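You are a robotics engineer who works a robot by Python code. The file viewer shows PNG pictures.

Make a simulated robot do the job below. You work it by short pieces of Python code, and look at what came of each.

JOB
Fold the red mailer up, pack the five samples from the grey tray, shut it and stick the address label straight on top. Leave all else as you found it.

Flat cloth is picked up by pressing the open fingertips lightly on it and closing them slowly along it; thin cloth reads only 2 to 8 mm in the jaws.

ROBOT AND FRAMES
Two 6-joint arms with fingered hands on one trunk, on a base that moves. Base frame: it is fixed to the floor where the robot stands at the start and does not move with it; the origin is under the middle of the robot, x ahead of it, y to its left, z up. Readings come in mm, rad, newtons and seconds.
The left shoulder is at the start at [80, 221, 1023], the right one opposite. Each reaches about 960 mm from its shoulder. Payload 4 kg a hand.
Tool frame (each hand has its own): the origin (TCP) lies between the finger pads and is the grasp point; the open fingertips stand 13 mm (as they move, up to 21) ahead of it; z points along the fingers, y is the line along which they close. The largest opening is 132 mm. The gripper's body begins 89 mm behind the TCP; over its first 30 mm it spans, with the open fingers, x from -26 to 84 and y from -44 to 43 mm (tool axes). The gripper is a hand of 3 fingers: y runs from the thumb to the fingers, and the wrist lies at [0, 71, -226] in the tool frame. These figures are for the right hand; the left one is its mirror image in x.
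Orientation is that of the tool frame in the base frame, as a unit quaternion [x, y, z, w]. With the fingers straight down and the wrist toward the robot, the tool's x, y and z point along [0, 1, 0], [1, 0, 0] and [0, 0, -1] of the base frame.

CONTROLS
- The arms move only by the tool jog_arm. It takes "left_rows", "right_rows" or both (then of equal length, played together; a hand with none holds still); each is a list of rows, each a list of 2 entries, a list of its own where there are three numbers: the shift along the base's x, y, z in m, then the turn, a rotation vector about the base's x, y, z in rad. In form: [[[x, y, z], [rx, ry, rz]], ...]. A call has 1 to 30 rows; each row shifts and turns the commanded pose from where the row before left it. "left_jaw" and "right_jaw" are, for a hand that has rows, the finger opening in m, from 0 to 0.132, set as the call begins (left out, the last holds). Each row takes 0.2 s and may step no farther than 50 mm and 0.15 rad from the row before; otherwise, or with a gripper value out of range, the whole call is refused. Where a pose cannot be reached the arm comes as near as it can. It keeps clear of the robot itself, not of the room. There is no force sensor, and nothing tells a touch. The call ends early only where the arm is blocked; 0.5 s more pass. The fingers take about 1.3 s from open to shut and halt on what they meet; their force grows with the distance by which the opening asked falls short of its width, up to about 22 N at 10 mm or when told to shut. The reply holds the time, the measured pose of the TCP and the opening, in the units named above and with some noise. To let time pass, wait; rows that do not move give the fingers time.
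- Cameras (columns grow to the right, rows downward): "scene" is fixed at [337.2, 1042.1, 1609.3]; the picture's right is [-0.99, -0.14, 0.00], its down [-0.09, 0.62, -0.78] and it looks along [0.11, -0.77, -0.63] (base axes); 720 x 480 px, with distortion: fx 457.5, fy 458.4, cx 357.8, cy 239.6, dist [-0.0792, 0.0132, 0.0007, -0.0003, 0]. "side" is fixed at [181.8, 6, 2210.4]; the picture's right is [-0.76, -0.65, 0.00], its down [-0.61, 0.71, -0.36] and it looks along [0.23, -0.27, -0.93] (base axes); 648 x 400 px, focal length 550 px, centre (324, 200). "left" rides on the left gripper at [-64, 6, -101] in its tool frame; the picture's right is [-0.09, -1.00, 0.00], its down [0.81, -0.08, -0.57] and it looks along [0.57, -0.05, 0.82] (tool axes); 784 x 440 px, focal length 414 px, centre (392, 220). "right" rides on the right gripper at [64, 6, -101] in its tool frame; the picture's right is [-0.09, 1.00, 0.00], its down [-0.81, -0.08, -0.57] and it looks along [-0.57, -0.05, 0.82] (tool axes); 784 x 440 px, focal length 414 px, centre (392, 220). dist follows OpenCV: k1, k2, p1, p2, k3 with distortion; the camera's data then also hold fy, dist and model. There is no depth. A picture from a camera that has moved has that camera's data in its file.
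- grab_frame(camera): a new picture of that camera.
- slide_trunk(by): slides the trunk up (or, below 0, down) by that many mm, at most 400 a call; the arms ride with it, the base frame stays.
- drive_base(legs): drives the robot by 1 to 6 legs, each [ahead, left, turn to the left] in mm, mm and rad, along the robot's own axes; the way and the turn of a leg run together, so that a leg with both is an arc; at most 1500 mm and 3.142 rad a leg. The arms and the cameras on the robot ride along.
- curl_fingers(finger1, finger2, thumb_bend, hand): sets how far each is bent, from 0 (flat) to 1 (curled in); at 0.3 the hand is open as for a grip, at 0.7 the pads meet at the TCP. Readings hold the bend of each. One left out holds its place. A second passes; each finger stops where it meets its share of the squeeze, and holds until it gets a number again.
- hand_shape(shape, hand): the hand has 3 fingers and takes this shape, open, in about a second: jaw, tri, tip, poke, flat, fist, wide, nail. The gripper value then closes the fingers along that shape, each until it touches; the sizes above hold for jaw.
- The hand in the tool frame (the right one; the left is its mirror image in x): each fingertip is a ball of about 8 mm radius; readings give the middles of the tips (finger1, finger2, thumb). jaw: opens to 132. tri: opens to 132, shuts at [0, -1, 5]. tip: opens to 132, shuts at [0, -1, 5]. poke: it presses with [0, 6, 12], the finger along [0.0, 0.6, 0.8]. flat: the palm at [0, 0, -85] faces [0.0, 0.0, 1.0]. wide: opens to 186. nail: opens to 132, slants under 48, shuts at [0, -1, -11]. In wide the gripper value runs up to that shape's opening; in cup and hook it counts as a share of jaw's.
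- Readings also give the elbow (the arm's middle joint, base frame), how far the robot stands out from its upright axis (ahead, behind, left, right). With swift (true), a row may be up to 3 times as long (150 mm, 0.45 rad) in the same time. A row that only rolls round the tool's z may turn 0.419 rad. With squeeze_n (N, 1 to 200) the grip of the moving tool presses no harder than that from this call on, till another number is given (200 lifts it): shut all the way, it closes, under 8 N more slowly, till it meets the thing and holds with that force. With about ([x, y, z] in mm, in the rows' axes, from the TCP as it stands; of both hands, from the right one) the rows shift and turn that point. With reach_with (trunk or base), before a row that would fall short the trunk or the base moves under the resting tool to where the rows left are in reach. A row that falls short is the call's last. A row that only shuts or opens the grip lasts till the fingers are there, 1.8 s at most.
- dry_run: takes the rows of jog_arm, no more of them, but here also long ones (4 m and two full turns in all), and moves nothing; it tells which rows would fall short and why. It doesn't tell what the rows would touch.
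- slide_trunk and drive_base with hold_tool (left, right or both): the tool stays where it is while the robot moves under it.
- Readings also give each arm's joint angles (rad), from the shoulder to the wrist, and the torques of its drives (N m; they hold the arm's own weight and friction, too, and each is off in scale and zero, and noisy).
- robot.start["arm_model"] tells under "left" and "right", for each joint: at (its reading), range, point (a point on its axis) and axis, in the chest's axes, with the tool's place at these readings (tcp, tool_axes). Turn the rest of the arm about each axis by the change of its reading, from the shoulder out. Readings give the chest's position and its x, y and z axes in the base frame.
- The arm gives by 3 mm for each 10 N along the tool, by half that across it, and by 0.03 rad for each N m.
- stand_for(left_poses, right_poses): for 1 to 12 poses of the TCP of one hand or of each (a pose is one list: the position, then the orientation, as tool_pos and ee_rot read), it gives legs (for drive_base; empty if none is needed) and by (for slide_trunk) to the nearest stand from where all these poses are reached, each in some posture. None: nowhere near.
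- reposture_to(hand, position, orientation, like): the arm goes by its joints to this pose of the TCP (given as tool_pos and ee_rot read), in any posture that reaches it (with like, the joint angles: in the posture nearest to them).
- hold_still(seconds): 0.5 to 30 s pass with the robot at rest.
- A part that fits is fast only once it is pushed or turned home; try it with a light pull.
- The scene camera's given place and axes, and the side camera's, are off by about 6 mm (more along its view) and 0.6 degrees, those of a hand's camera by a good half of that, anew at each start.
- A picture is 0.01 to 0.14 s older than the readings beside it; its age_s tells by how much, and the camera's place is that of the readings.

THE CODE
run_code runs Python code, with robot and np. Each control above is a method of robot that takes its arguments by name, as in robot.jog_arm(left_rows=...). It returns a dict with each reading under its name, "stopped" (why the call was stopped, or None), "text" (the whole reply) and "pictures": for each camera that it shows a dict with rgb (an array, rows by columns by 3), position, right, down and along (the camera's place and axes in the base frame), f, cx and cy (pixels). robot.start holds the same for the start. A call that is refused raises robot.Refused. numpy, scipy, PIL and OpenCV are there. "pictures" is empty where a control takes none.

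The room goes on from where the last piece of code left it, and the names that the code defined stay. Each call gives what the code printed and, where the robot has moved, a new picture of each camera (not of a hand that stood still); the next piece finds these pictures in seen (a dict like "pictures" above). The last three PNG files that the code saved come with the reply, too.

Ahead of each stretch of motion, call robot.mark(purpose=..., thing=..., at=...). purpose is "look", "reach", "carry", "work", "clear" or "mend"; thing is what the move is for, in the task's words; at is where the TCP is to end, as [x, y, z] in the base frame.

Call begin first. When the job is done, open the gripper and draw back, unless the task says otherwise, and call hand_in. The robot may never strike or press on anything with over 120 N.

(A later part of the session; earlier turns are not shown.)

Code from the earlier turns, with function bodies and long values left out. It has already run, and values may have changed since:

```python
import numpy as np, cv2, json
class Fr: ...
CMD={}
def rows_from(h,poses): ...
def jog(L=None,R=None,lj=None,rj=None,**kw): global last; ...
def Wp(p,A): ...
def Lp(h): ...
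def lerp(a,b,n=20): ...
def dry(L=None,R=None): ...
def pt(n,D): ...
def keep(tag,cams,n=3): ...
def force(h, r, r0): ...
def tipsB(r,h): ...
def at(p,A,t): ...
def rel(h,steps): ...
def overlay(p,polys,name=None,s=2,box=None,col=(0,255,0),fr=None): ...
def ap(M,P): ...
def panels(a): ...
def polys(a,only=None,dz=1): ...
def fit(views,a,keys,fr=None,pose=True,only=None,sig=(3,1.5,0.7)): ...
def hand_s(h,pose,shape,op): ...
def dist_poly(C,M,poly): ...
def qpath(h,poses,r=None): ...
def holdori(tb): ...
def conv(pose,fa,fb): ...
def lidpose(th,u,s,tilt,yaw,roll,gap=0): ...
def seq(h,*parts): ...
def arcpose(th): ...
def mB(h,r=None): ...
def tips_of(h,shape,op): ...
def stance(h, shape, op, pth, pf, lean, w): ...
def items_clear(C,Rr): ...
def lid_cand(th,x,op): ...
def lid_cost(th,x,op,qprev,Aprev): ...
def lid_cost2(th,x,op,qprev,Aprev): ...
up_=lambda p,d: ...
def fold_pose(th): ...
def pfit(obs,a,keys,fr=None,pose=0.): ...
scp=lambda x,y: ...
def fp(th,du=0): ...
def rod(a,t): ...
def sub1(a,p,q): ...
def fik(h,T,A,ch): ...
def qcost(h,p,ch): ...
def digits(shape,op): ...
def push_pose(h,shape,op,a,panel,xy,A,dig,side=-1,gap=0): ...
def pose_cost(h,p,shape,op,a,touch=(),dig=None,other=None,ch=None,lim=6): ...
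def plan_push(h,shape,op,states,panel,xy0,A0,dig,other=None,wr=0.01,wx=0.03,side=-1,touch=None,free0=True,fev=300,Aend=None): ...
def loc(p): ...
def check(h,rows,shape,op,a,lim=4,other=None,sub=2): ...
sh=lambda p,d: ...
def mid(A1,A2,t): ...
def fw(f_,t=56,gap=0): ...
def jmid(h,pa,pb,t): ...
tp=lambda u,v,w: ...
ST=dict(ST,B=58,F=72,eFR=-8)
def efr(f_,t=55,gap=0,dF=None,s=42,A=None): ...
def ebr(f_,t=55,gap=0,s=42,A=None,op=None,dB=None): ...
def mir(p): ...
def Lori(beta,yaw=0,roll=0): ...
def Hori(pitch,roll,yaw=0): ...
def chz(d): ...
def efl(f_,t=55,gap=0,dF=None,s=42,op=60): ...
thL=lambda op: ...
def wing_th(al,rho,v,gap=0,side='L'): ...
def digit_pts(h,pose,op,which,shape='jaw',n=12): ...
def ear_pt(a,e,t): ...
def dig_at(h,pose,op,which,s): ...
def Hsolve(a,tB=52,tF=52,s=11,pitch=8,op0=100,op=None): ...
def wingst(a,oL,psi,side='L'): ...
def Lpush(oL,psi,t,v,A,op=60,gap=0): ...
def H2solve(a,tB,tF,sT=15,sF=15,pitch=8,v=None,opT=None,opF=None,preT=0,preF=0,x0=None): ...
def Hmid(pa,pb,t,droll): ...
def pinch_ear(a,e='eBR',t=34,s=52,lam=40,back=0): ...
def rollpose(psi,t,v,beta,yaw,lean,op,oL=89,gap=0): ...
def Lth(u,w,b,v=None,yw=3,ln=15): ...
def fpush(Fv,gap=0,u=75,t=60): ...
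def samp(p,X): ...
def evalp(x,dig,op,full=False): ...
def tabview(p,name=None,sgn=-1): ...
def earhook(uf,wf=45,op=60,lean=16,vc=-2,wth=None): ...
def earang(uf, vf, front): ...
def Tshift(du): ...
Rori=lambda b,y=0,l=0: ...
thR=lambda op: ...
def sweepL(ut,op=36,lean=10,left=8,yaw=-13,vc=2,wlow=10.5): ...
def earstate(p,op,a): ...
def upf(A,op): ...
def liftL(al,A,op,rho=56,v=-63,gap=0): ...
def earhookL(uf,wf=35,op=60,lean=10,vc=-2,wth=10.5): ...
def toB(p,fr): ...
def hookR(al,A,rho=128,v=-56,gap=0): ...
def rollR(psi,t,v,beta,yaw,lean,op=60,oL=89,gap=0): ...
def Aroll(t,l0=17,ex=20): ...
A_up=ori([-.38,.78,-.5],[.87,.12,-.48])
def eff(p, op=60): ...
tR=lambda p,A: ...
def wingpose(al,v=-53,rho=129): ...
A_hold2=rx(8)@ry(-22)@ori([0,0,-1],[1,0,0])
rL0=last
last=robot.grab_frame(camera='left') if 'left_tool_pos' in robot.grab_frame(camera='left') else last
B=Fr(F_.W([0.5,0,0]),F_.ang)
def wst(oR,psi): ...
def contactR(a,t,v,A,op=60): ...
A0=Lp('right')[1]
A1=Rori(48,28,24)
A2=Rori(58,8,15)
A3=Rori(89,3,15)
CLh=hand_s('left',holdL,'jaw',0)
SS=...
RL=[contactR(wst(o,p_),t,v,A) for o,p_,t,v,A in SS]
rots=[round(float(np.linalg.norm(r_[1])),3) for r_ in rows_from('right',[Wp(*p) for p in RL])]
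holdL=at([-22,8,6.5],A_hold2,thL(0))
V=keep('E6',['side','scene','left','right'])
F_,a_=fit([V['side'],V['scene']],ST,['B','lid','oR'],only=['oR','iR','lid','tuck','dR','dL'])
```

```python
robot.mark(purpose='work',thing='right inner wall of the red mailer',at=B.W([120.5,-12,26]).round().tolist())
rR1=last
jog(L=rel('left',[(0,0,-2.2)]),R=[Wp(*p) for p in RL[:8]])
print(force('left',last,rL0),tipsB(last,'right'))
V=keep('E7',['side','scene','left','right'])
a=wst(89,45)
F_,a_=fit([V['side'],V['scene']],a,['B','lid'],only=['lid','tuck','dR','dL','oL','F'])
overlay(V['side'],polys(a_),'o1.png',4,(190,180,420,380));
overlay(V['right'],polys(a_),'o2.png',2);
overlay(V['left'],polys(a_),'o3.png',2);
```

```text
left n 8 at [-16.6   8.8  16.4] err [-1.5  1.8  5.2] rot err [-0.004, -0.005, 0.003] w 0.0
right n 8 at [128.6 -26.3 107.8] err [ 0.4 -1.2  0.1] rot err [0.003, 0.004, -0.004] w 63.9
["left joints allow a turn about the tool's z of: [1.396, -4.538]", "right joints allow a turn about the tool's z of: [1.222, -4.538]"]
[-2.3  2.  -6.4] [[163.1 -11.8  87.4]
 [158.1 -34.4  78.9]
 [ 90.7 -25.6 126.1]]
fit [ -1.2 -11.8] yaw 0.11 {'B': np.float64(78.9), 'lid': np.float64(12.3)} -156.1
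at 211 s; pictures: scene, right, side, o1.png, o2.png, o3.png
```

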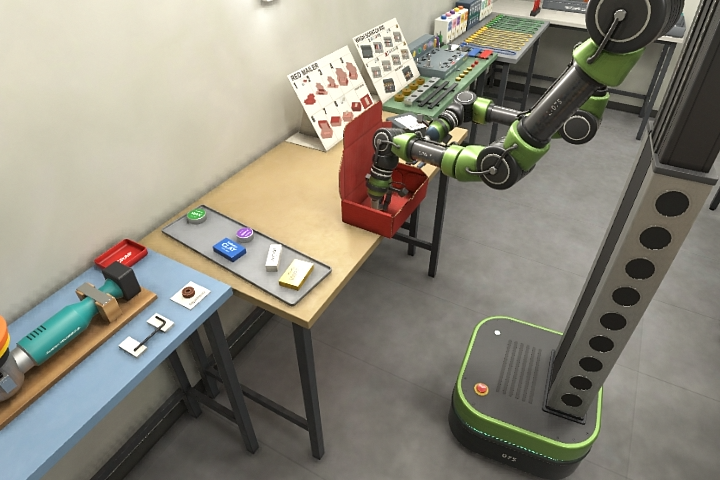

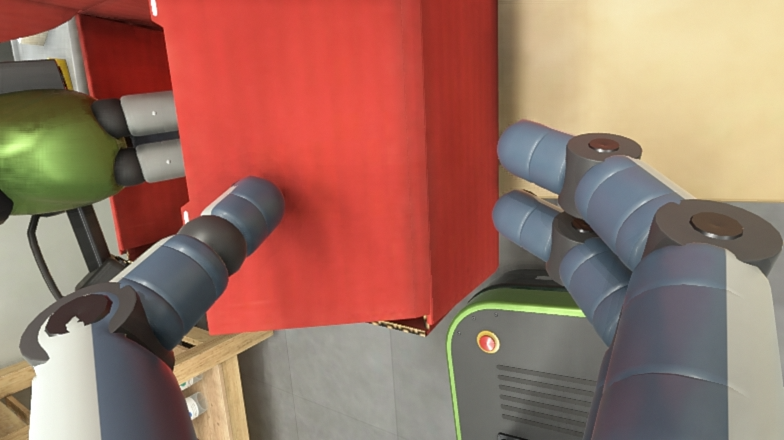

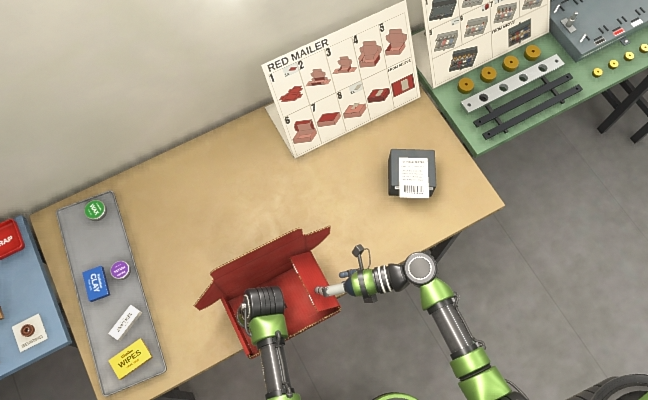

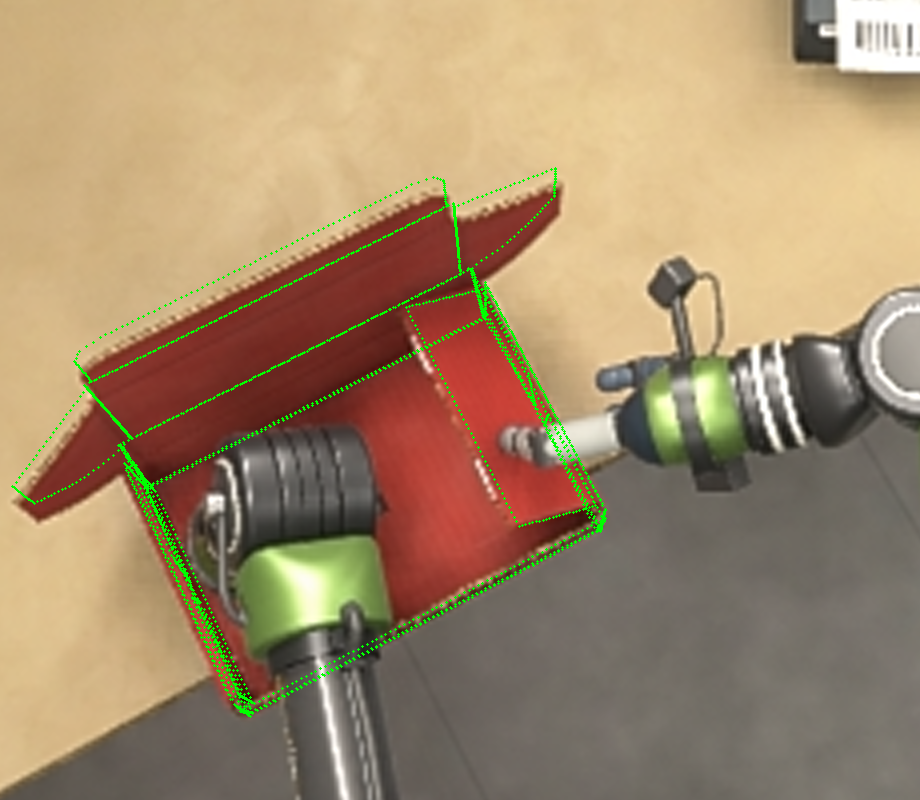

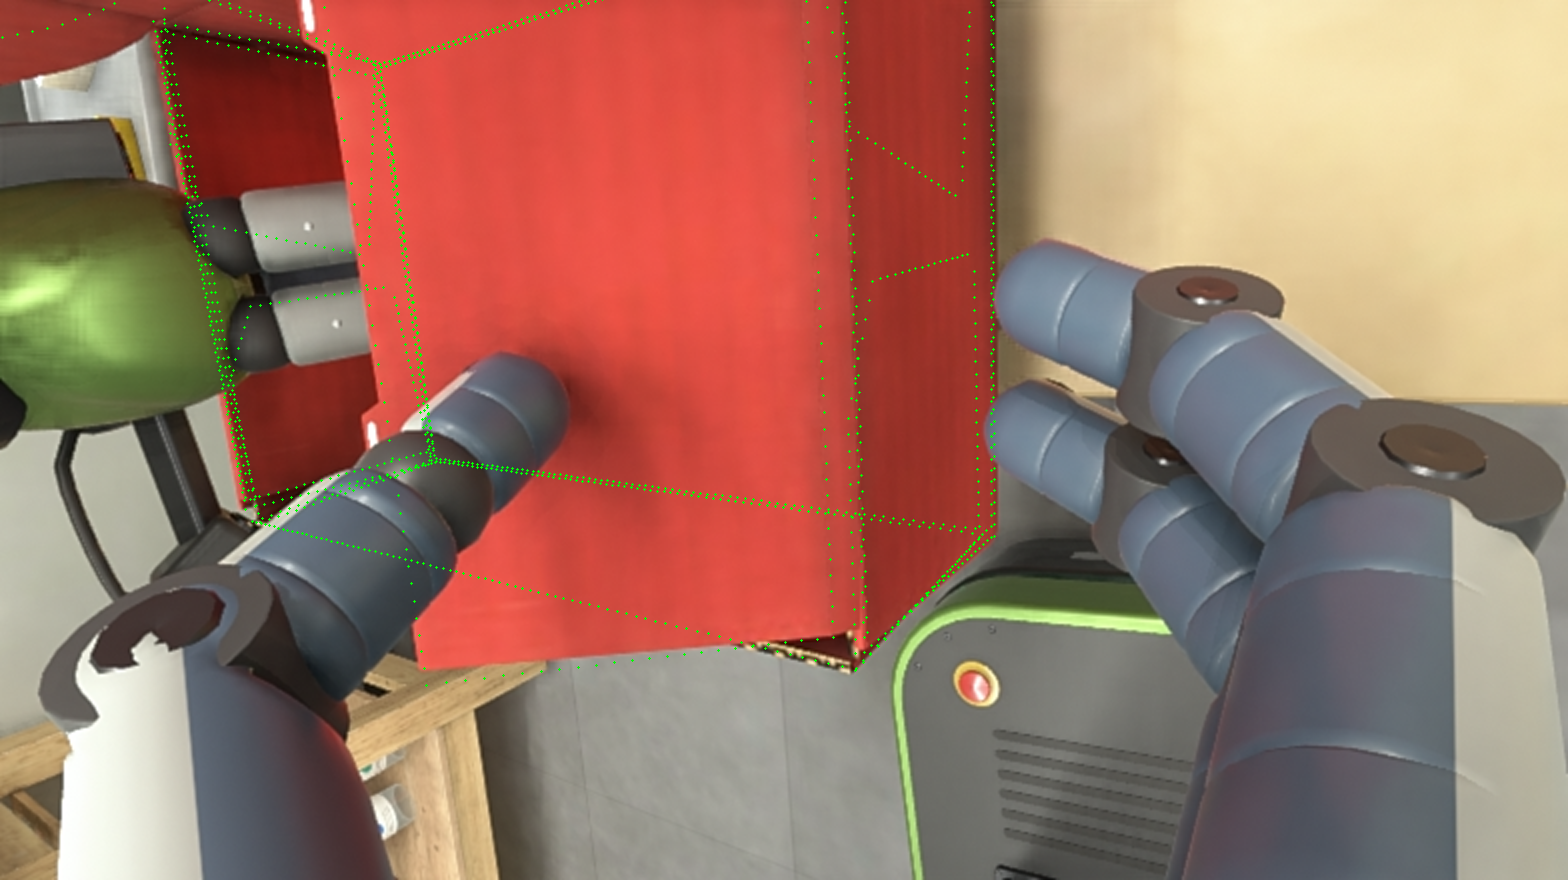

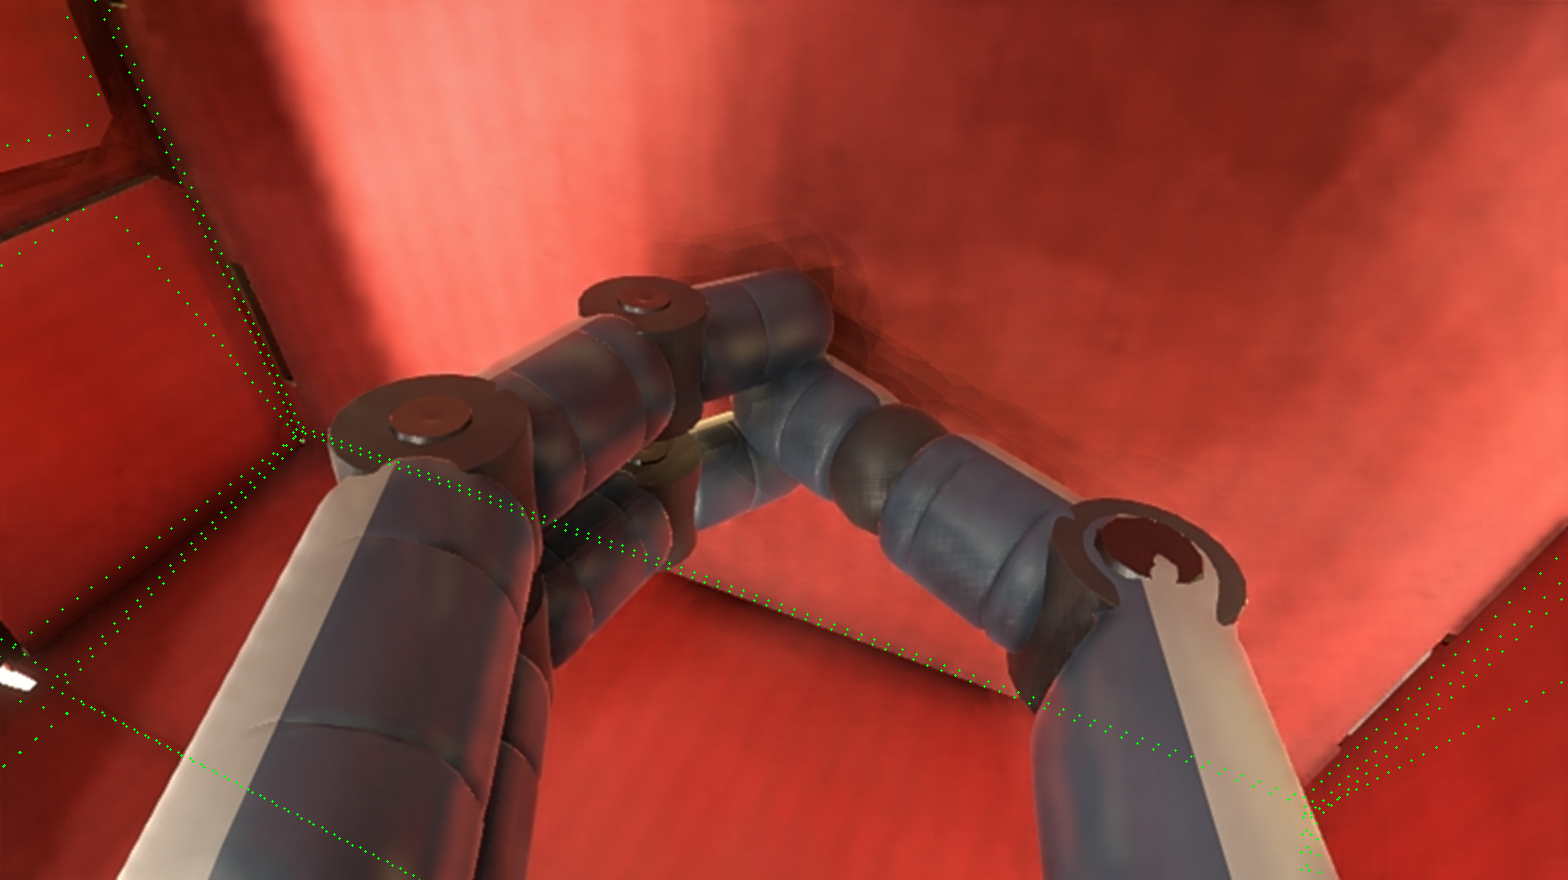

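```python
rR2=last
jog(R=[Wp(*p) for p in RL[8:13]])
print(force('left',last,rL0),force('right',last,rR2),tipsB(last,'right'))
V=keep('E8',['side','scene','left','right'])
a=wst(89,105)
overlay(V['side'],polys(a),'o1.png',4,(190,180,420,380));
overlay(V['right'],polys(a),'o2.png',2);
overlay(V['left'],polys(a),'o3.png',2);
```

```text
right n 5 at [102.9 -16.8  73.2] err [-1.5 -0.3  0.1] rot err [0.004, 0.006, -0.005] w 64.8
["right joints allow a turn about the tool's z of: [1.047, -1.396]"]
[-3.1  1.4 -6.1] [ 2.2  2.8 -2.6] [[143.5  -5.5  66.5]
 [141.  -29.1  60. ]
 [ 61.1 -13.5  74.5]]
at 212 s; pictures: scene, right, side, o1.png, o2.png, o3.png
```

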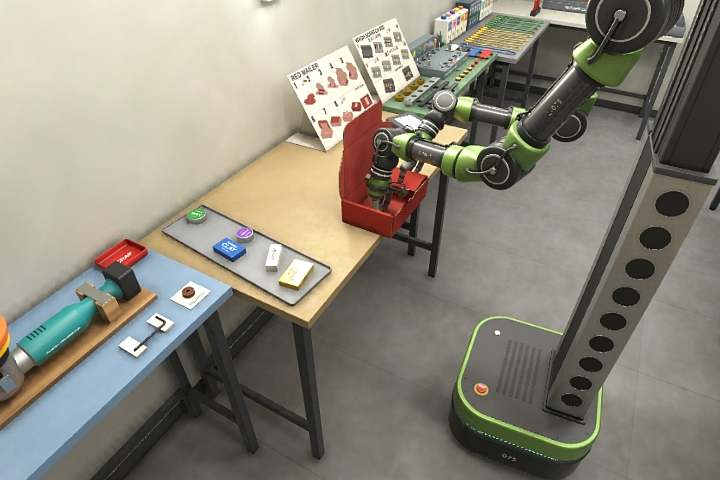

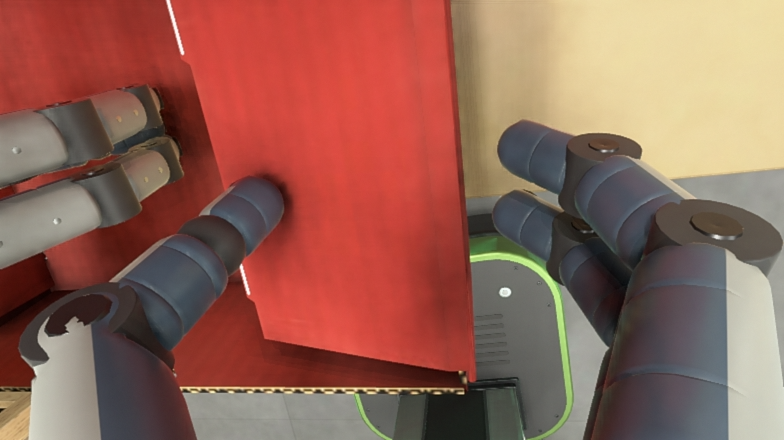

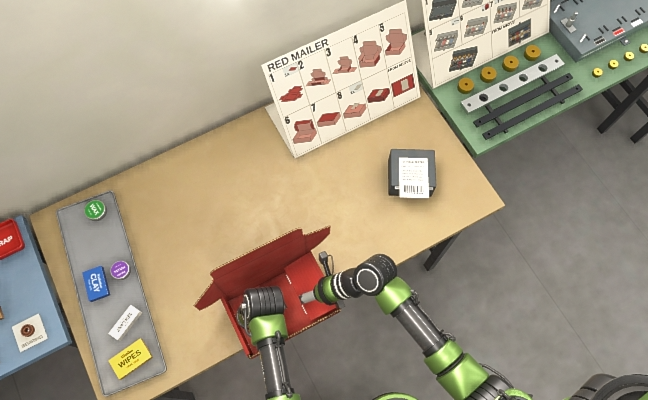

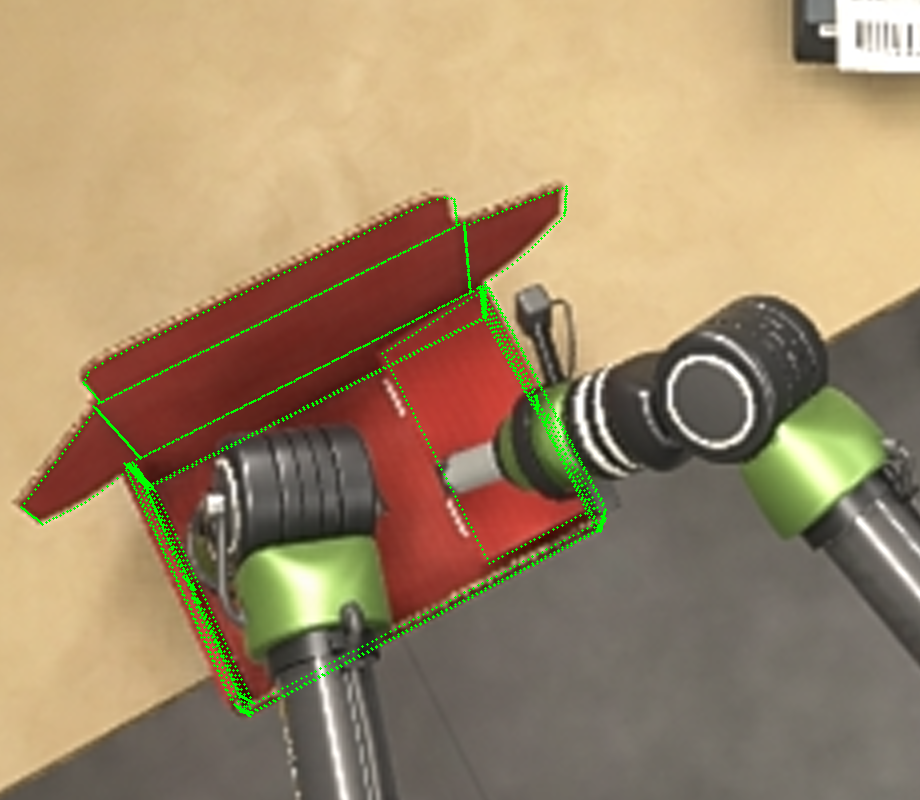

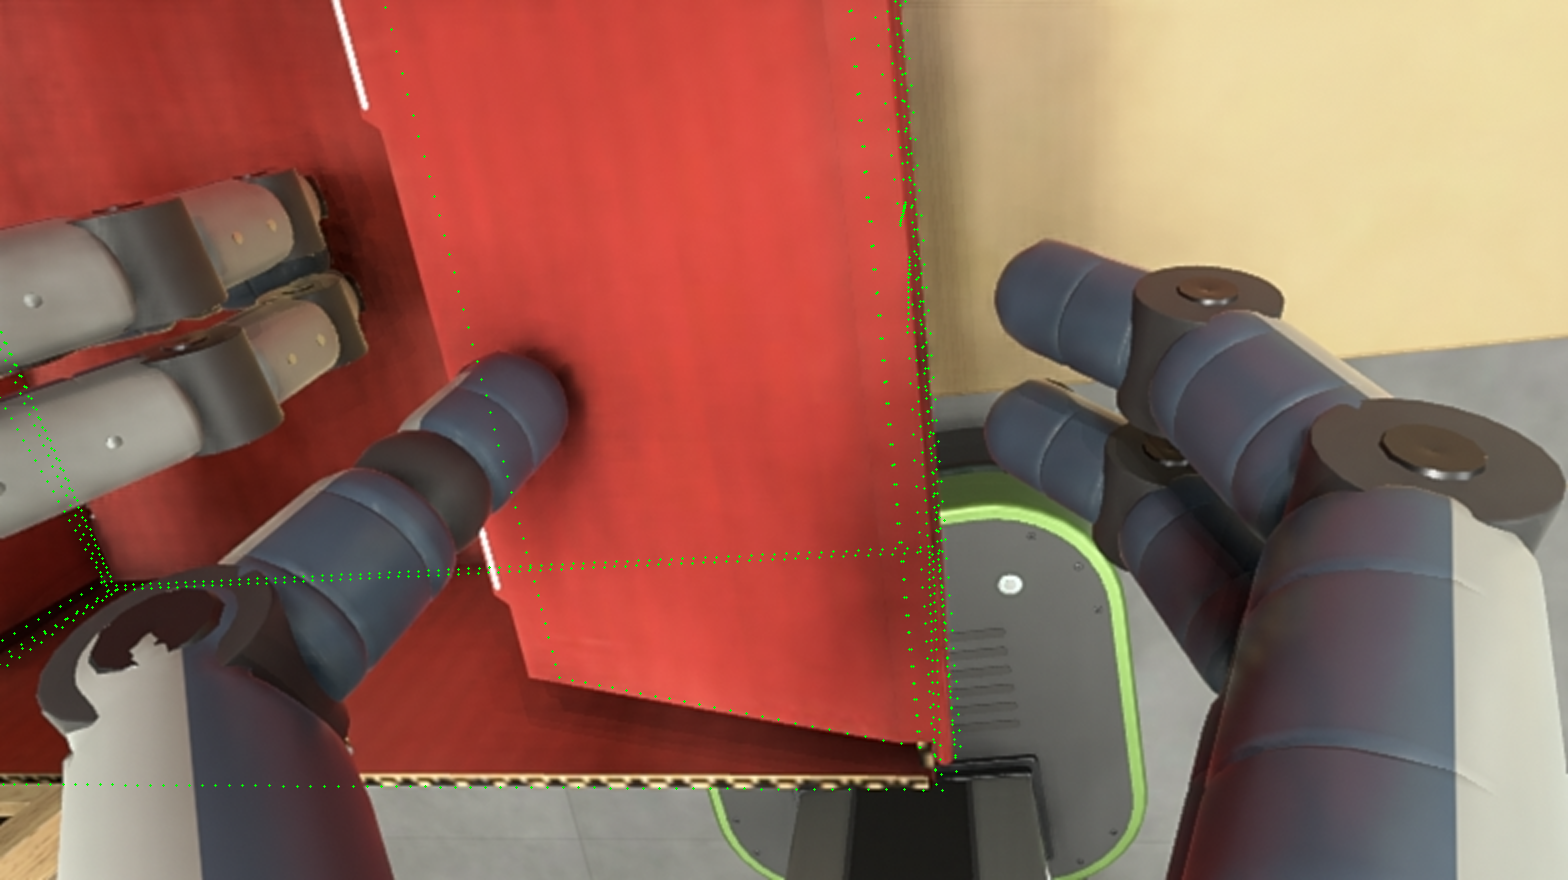

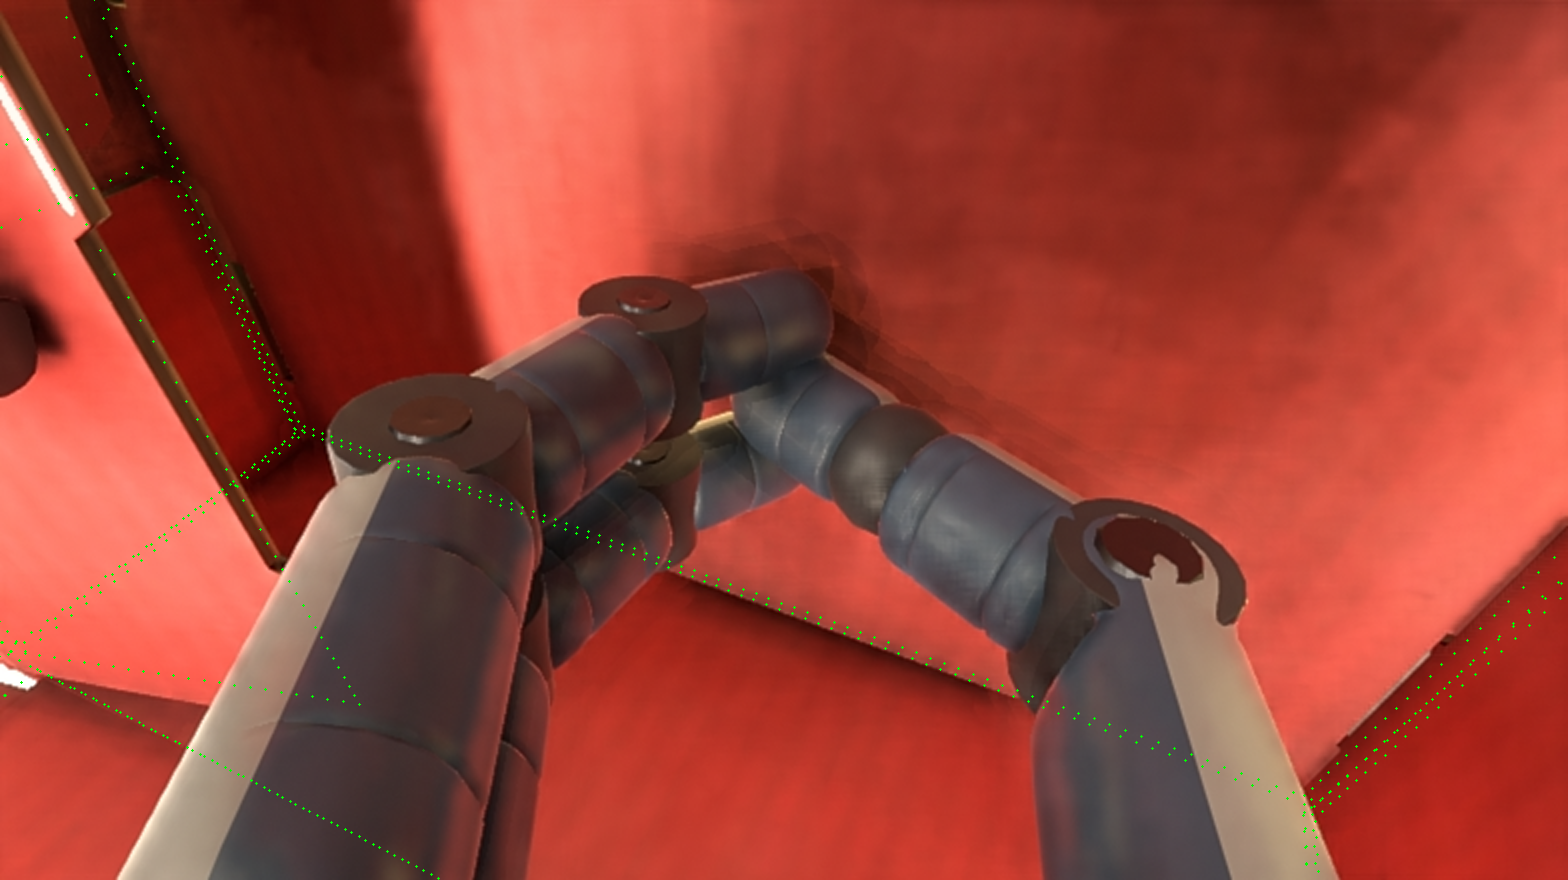

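```python
th64=thR(64)
R2=[at([66,-14,64],mid(A2,A3,.92),th64),at([72,-14,54],A3,th64),at([79,-13,47],A3,th64),at([86,-12,42],Rori(90,1,16),th64)]
jog(R=[Wp(*p) for p in R2])
print(force('left',last,rL0),force('right',last,rR2),tipsB(last,'right'))
V=keep('E9',['side','scene','left','right'])
a=wst(89,150)
overlay(V['right'],polys(a),'o2.png',2);
overlay(V['left'],polys(a),'o3.png',2);
```

```text
right n 4 at [125.9 -16.1  44.8] err [-1.  -2.3 -1. ] rot err [-0.007, 0.002, -0.0] w 64.8
["right joints allow a turn about the tool's z of: [1.047, -1.745]"]
[-3.5  1.8 -6. ] [ 4.4  4.1 -0.9] [[166.8  -3.8  43.1]
 [165.6 -27.5  36.5]
 [ 84.2 -13.8  40.9]]
at 214 s; pictures: scene, right, side, o2.png, o3.png
```

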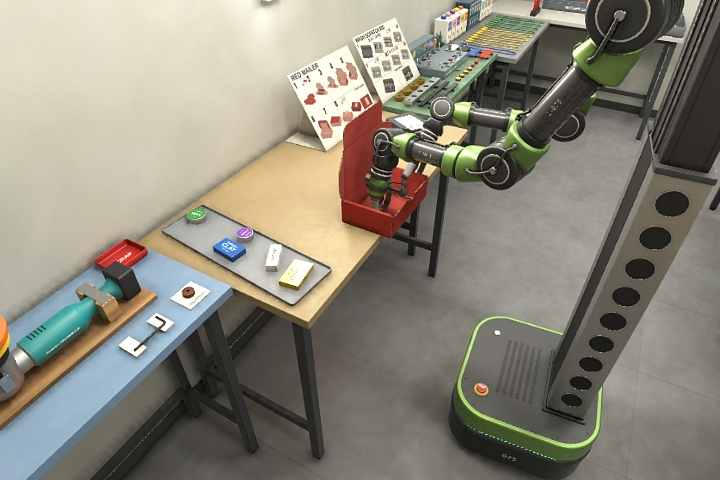

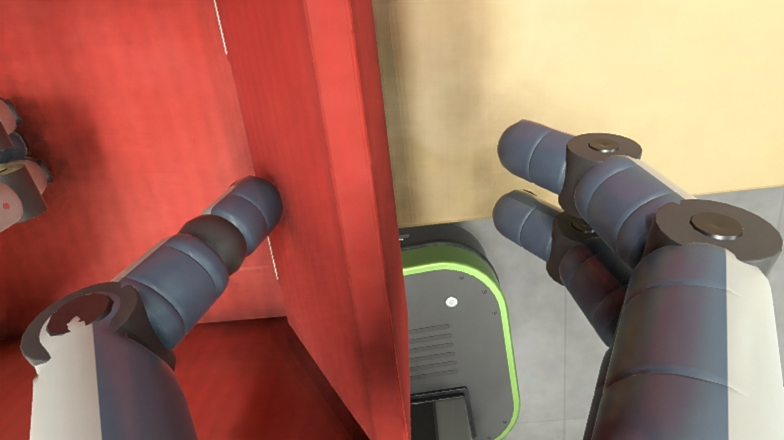

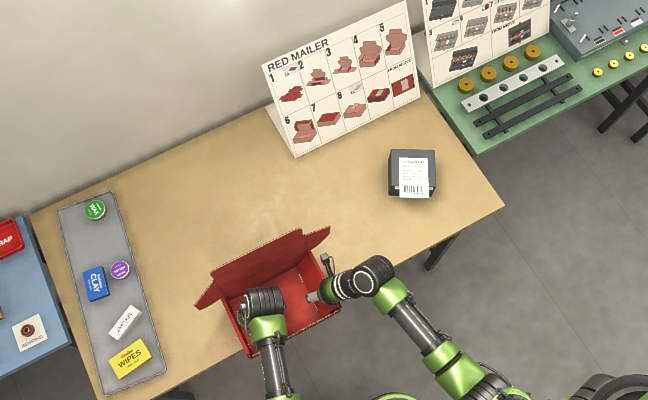

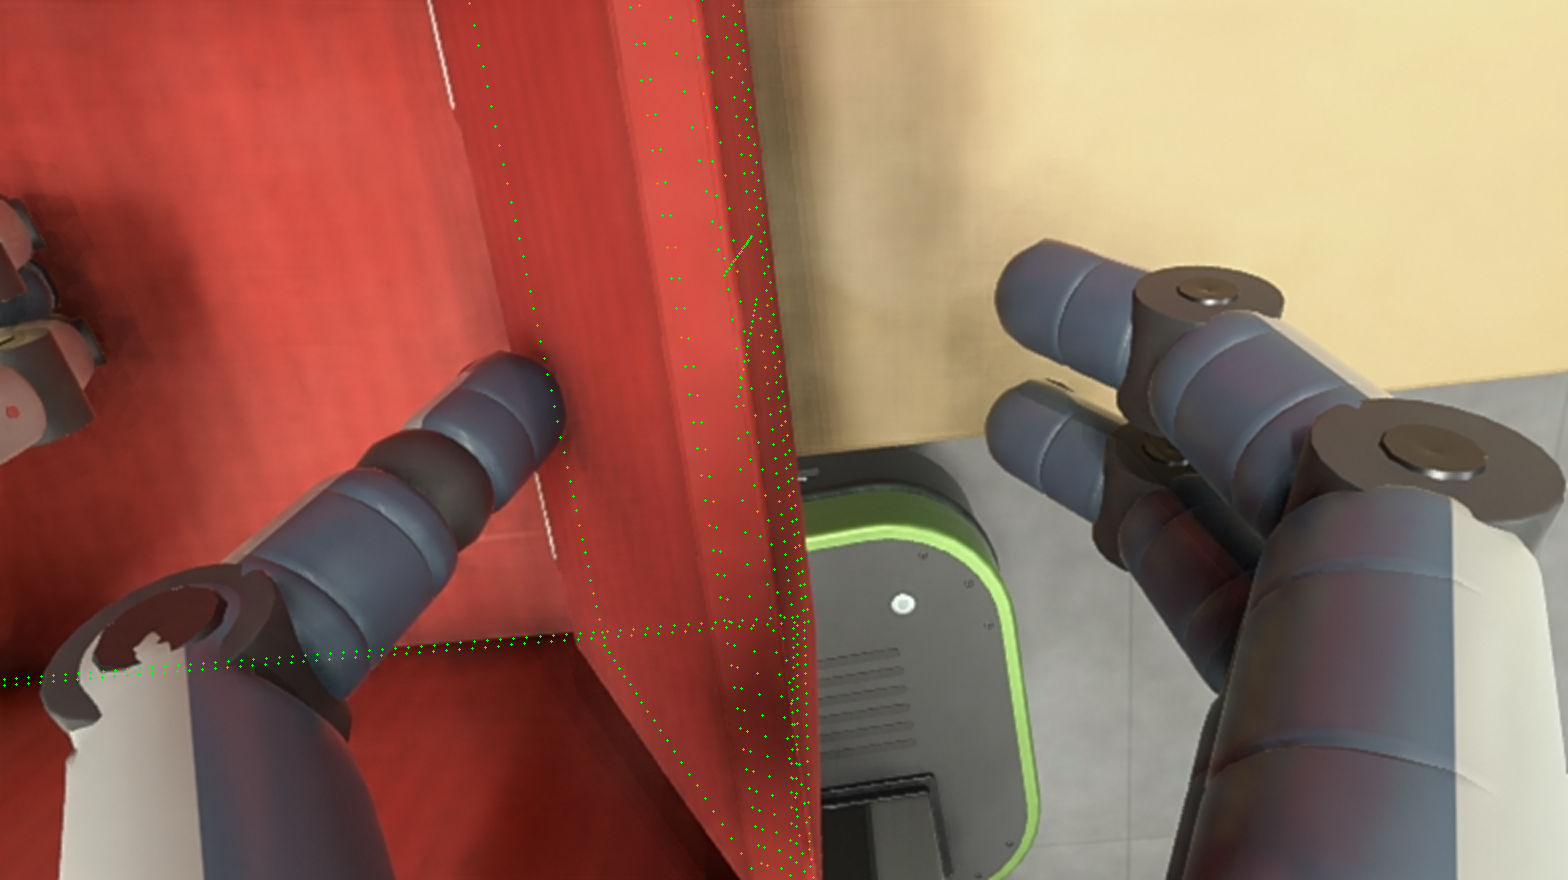

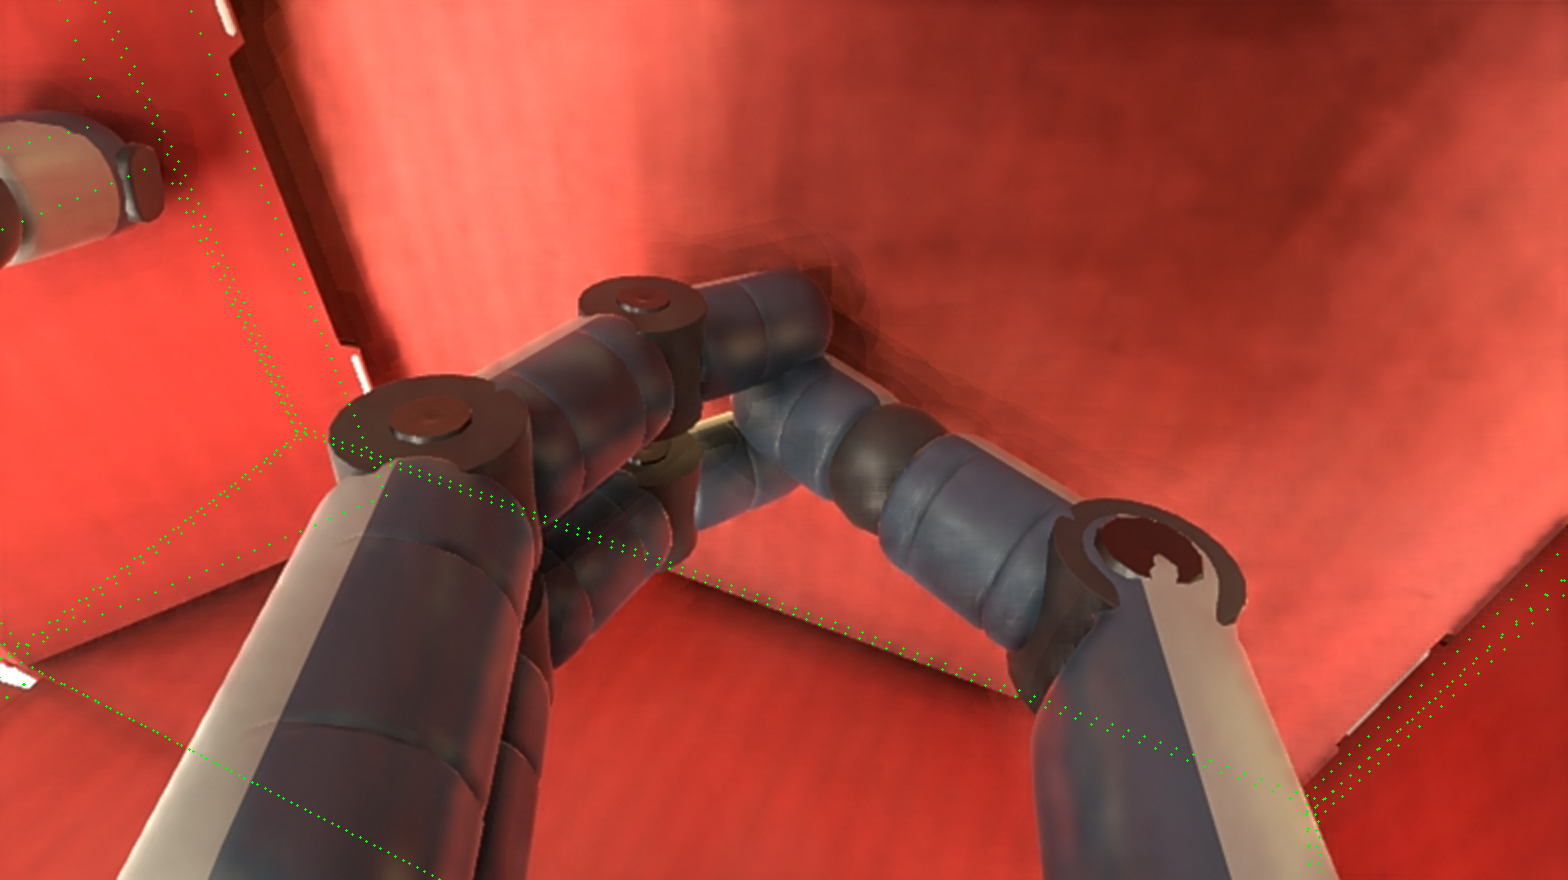

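```python
Ap=Rori(90,0,17)
R3=lerp(CMD['right'],Wp(np.array([121,-12,27.]),Ap),3)[1:]
jog(R=R3+[R3[-1]]*3,rj=0)
print(force('left',last,rL0),force('right',last,rR2),tipsB(last,'right'),last['right_bend'])
V=keep('E10',['side','scene','left','right'])
a=wst(90,180)
overlay(V['right'],polys(a),'o2.png',2);
overlay(V['left'],polys(a),'o3.png',2);
```

```text
right n 6 at [119.9 -13.3  26.2] err [-1.1 -1.3 -0.8] rot err [0.002, 0.001, -0.002] w 43.4
["right joints allow a turn about the tool's z of: [1.047, -5.061]"]
[-2.9  1.8 -6.6] [ 3.6  1.7 -0.4] [[138.   -1.   24.9]
 [135.9 -24.2  18.1]
 [ 76.3 -12.6  22.1]] [0.64, 0.66, 0.49]
at 216 s; pictures: scene, right, side, o2.png, o3.png
```

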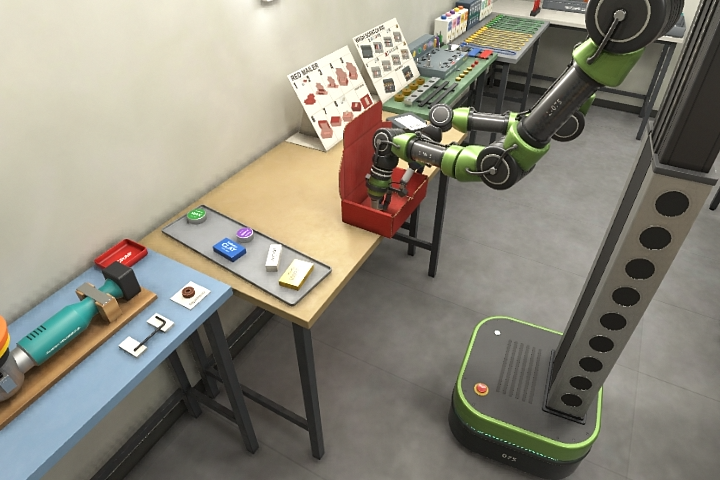

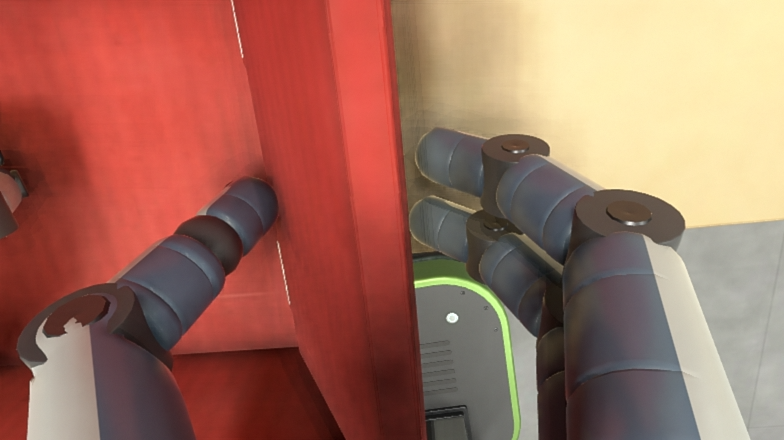

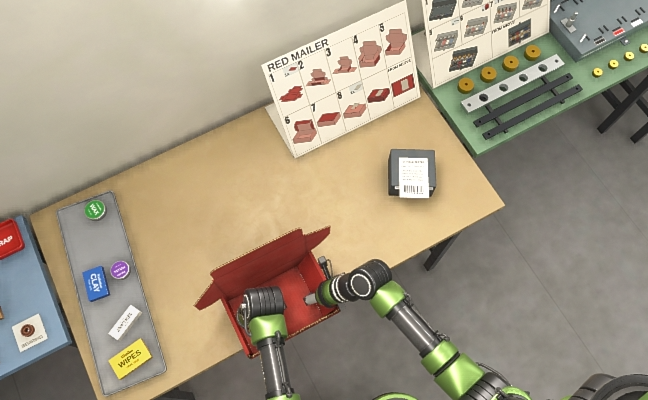

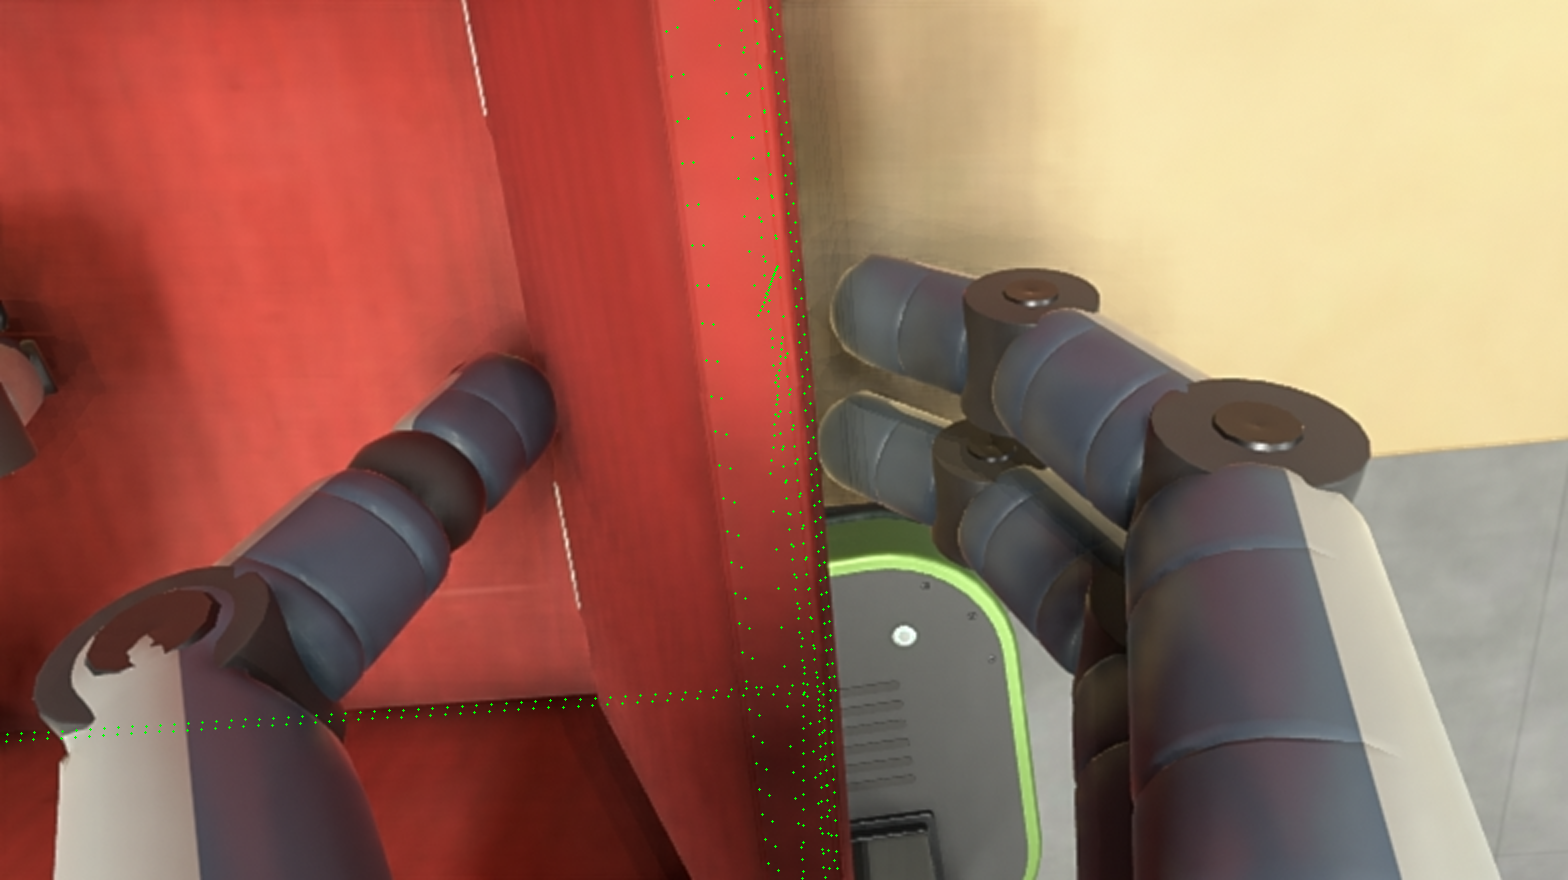

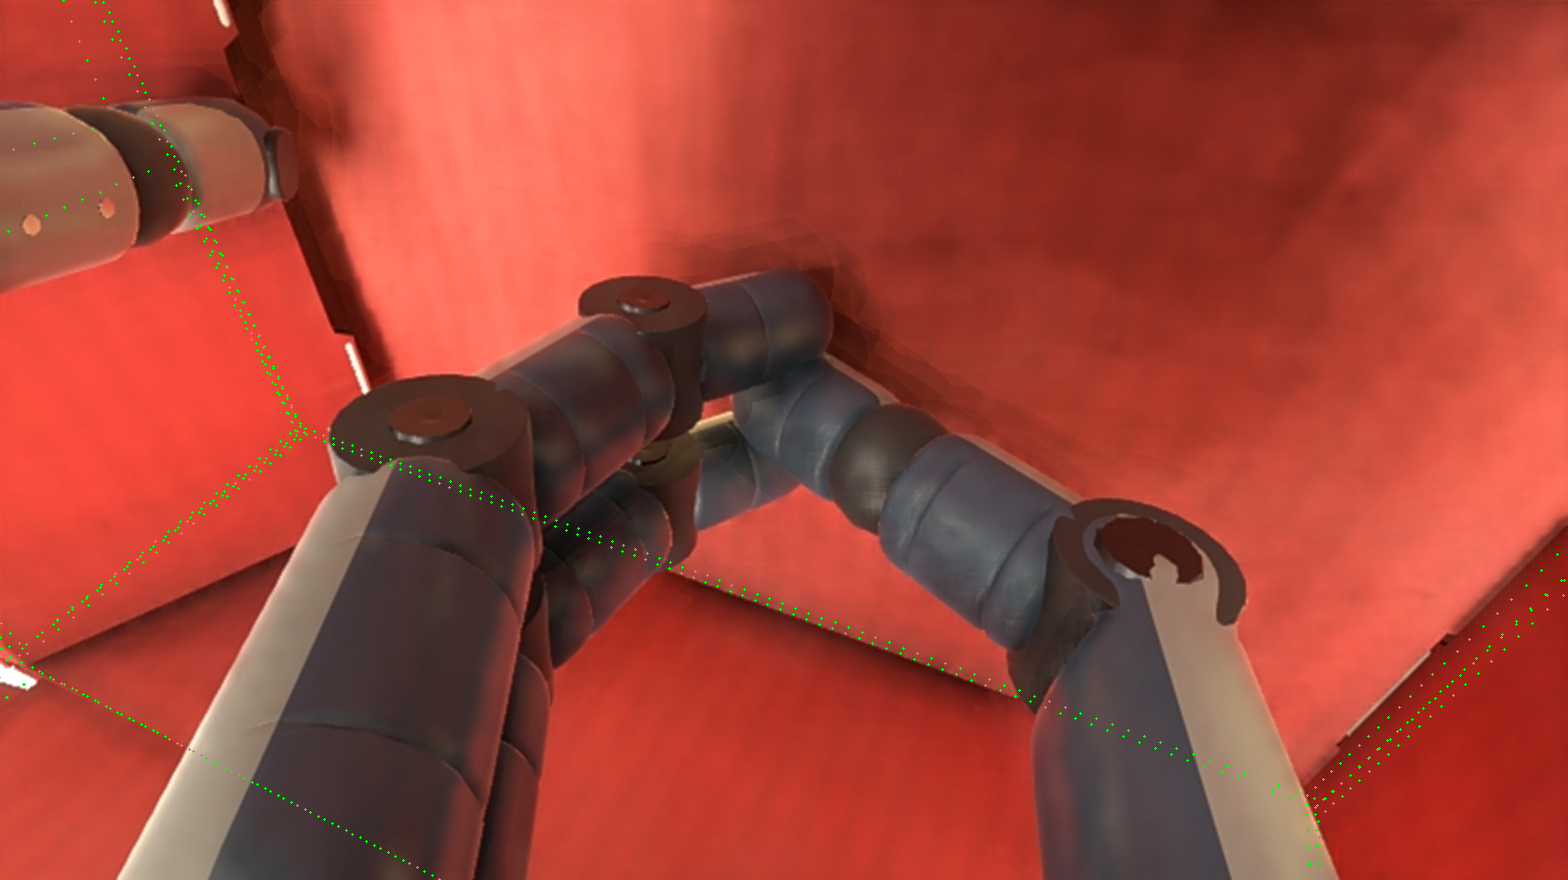

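```python
jog(R=rel('right',[(0.5,0,1)]),rj=0)
print(force('left',last,rL0),force('right',last,rR2),tipsB(last,'right'),last['right_bend'])
V=keep('E11',['side','scene','left','right'])
overlay(V['right'],polys(a),'o2.png',2);
overlay(V['left'],polys(a),'o3.png',2);
```

```text
right n 1 at [122.9 -13.4  26.4] err [ 1.4 -1.4 -1.6] rot err [-0.002, -0.004, -0.003] w 27.7
["right joints allow a turn about the tool's z of: [1.047, -5.061]"]
[-1.6  1.9 -6.2] [-0.7  0.6  3.5] [[131.4  -0.9  27.3]
 [131.  -24.4  20.6]
 [ 91.7 -12.9  24.3]] [0.71, 0.71, 0.55]
at 218 s; pictures: scene, right, side, o2.png, o3.png
```

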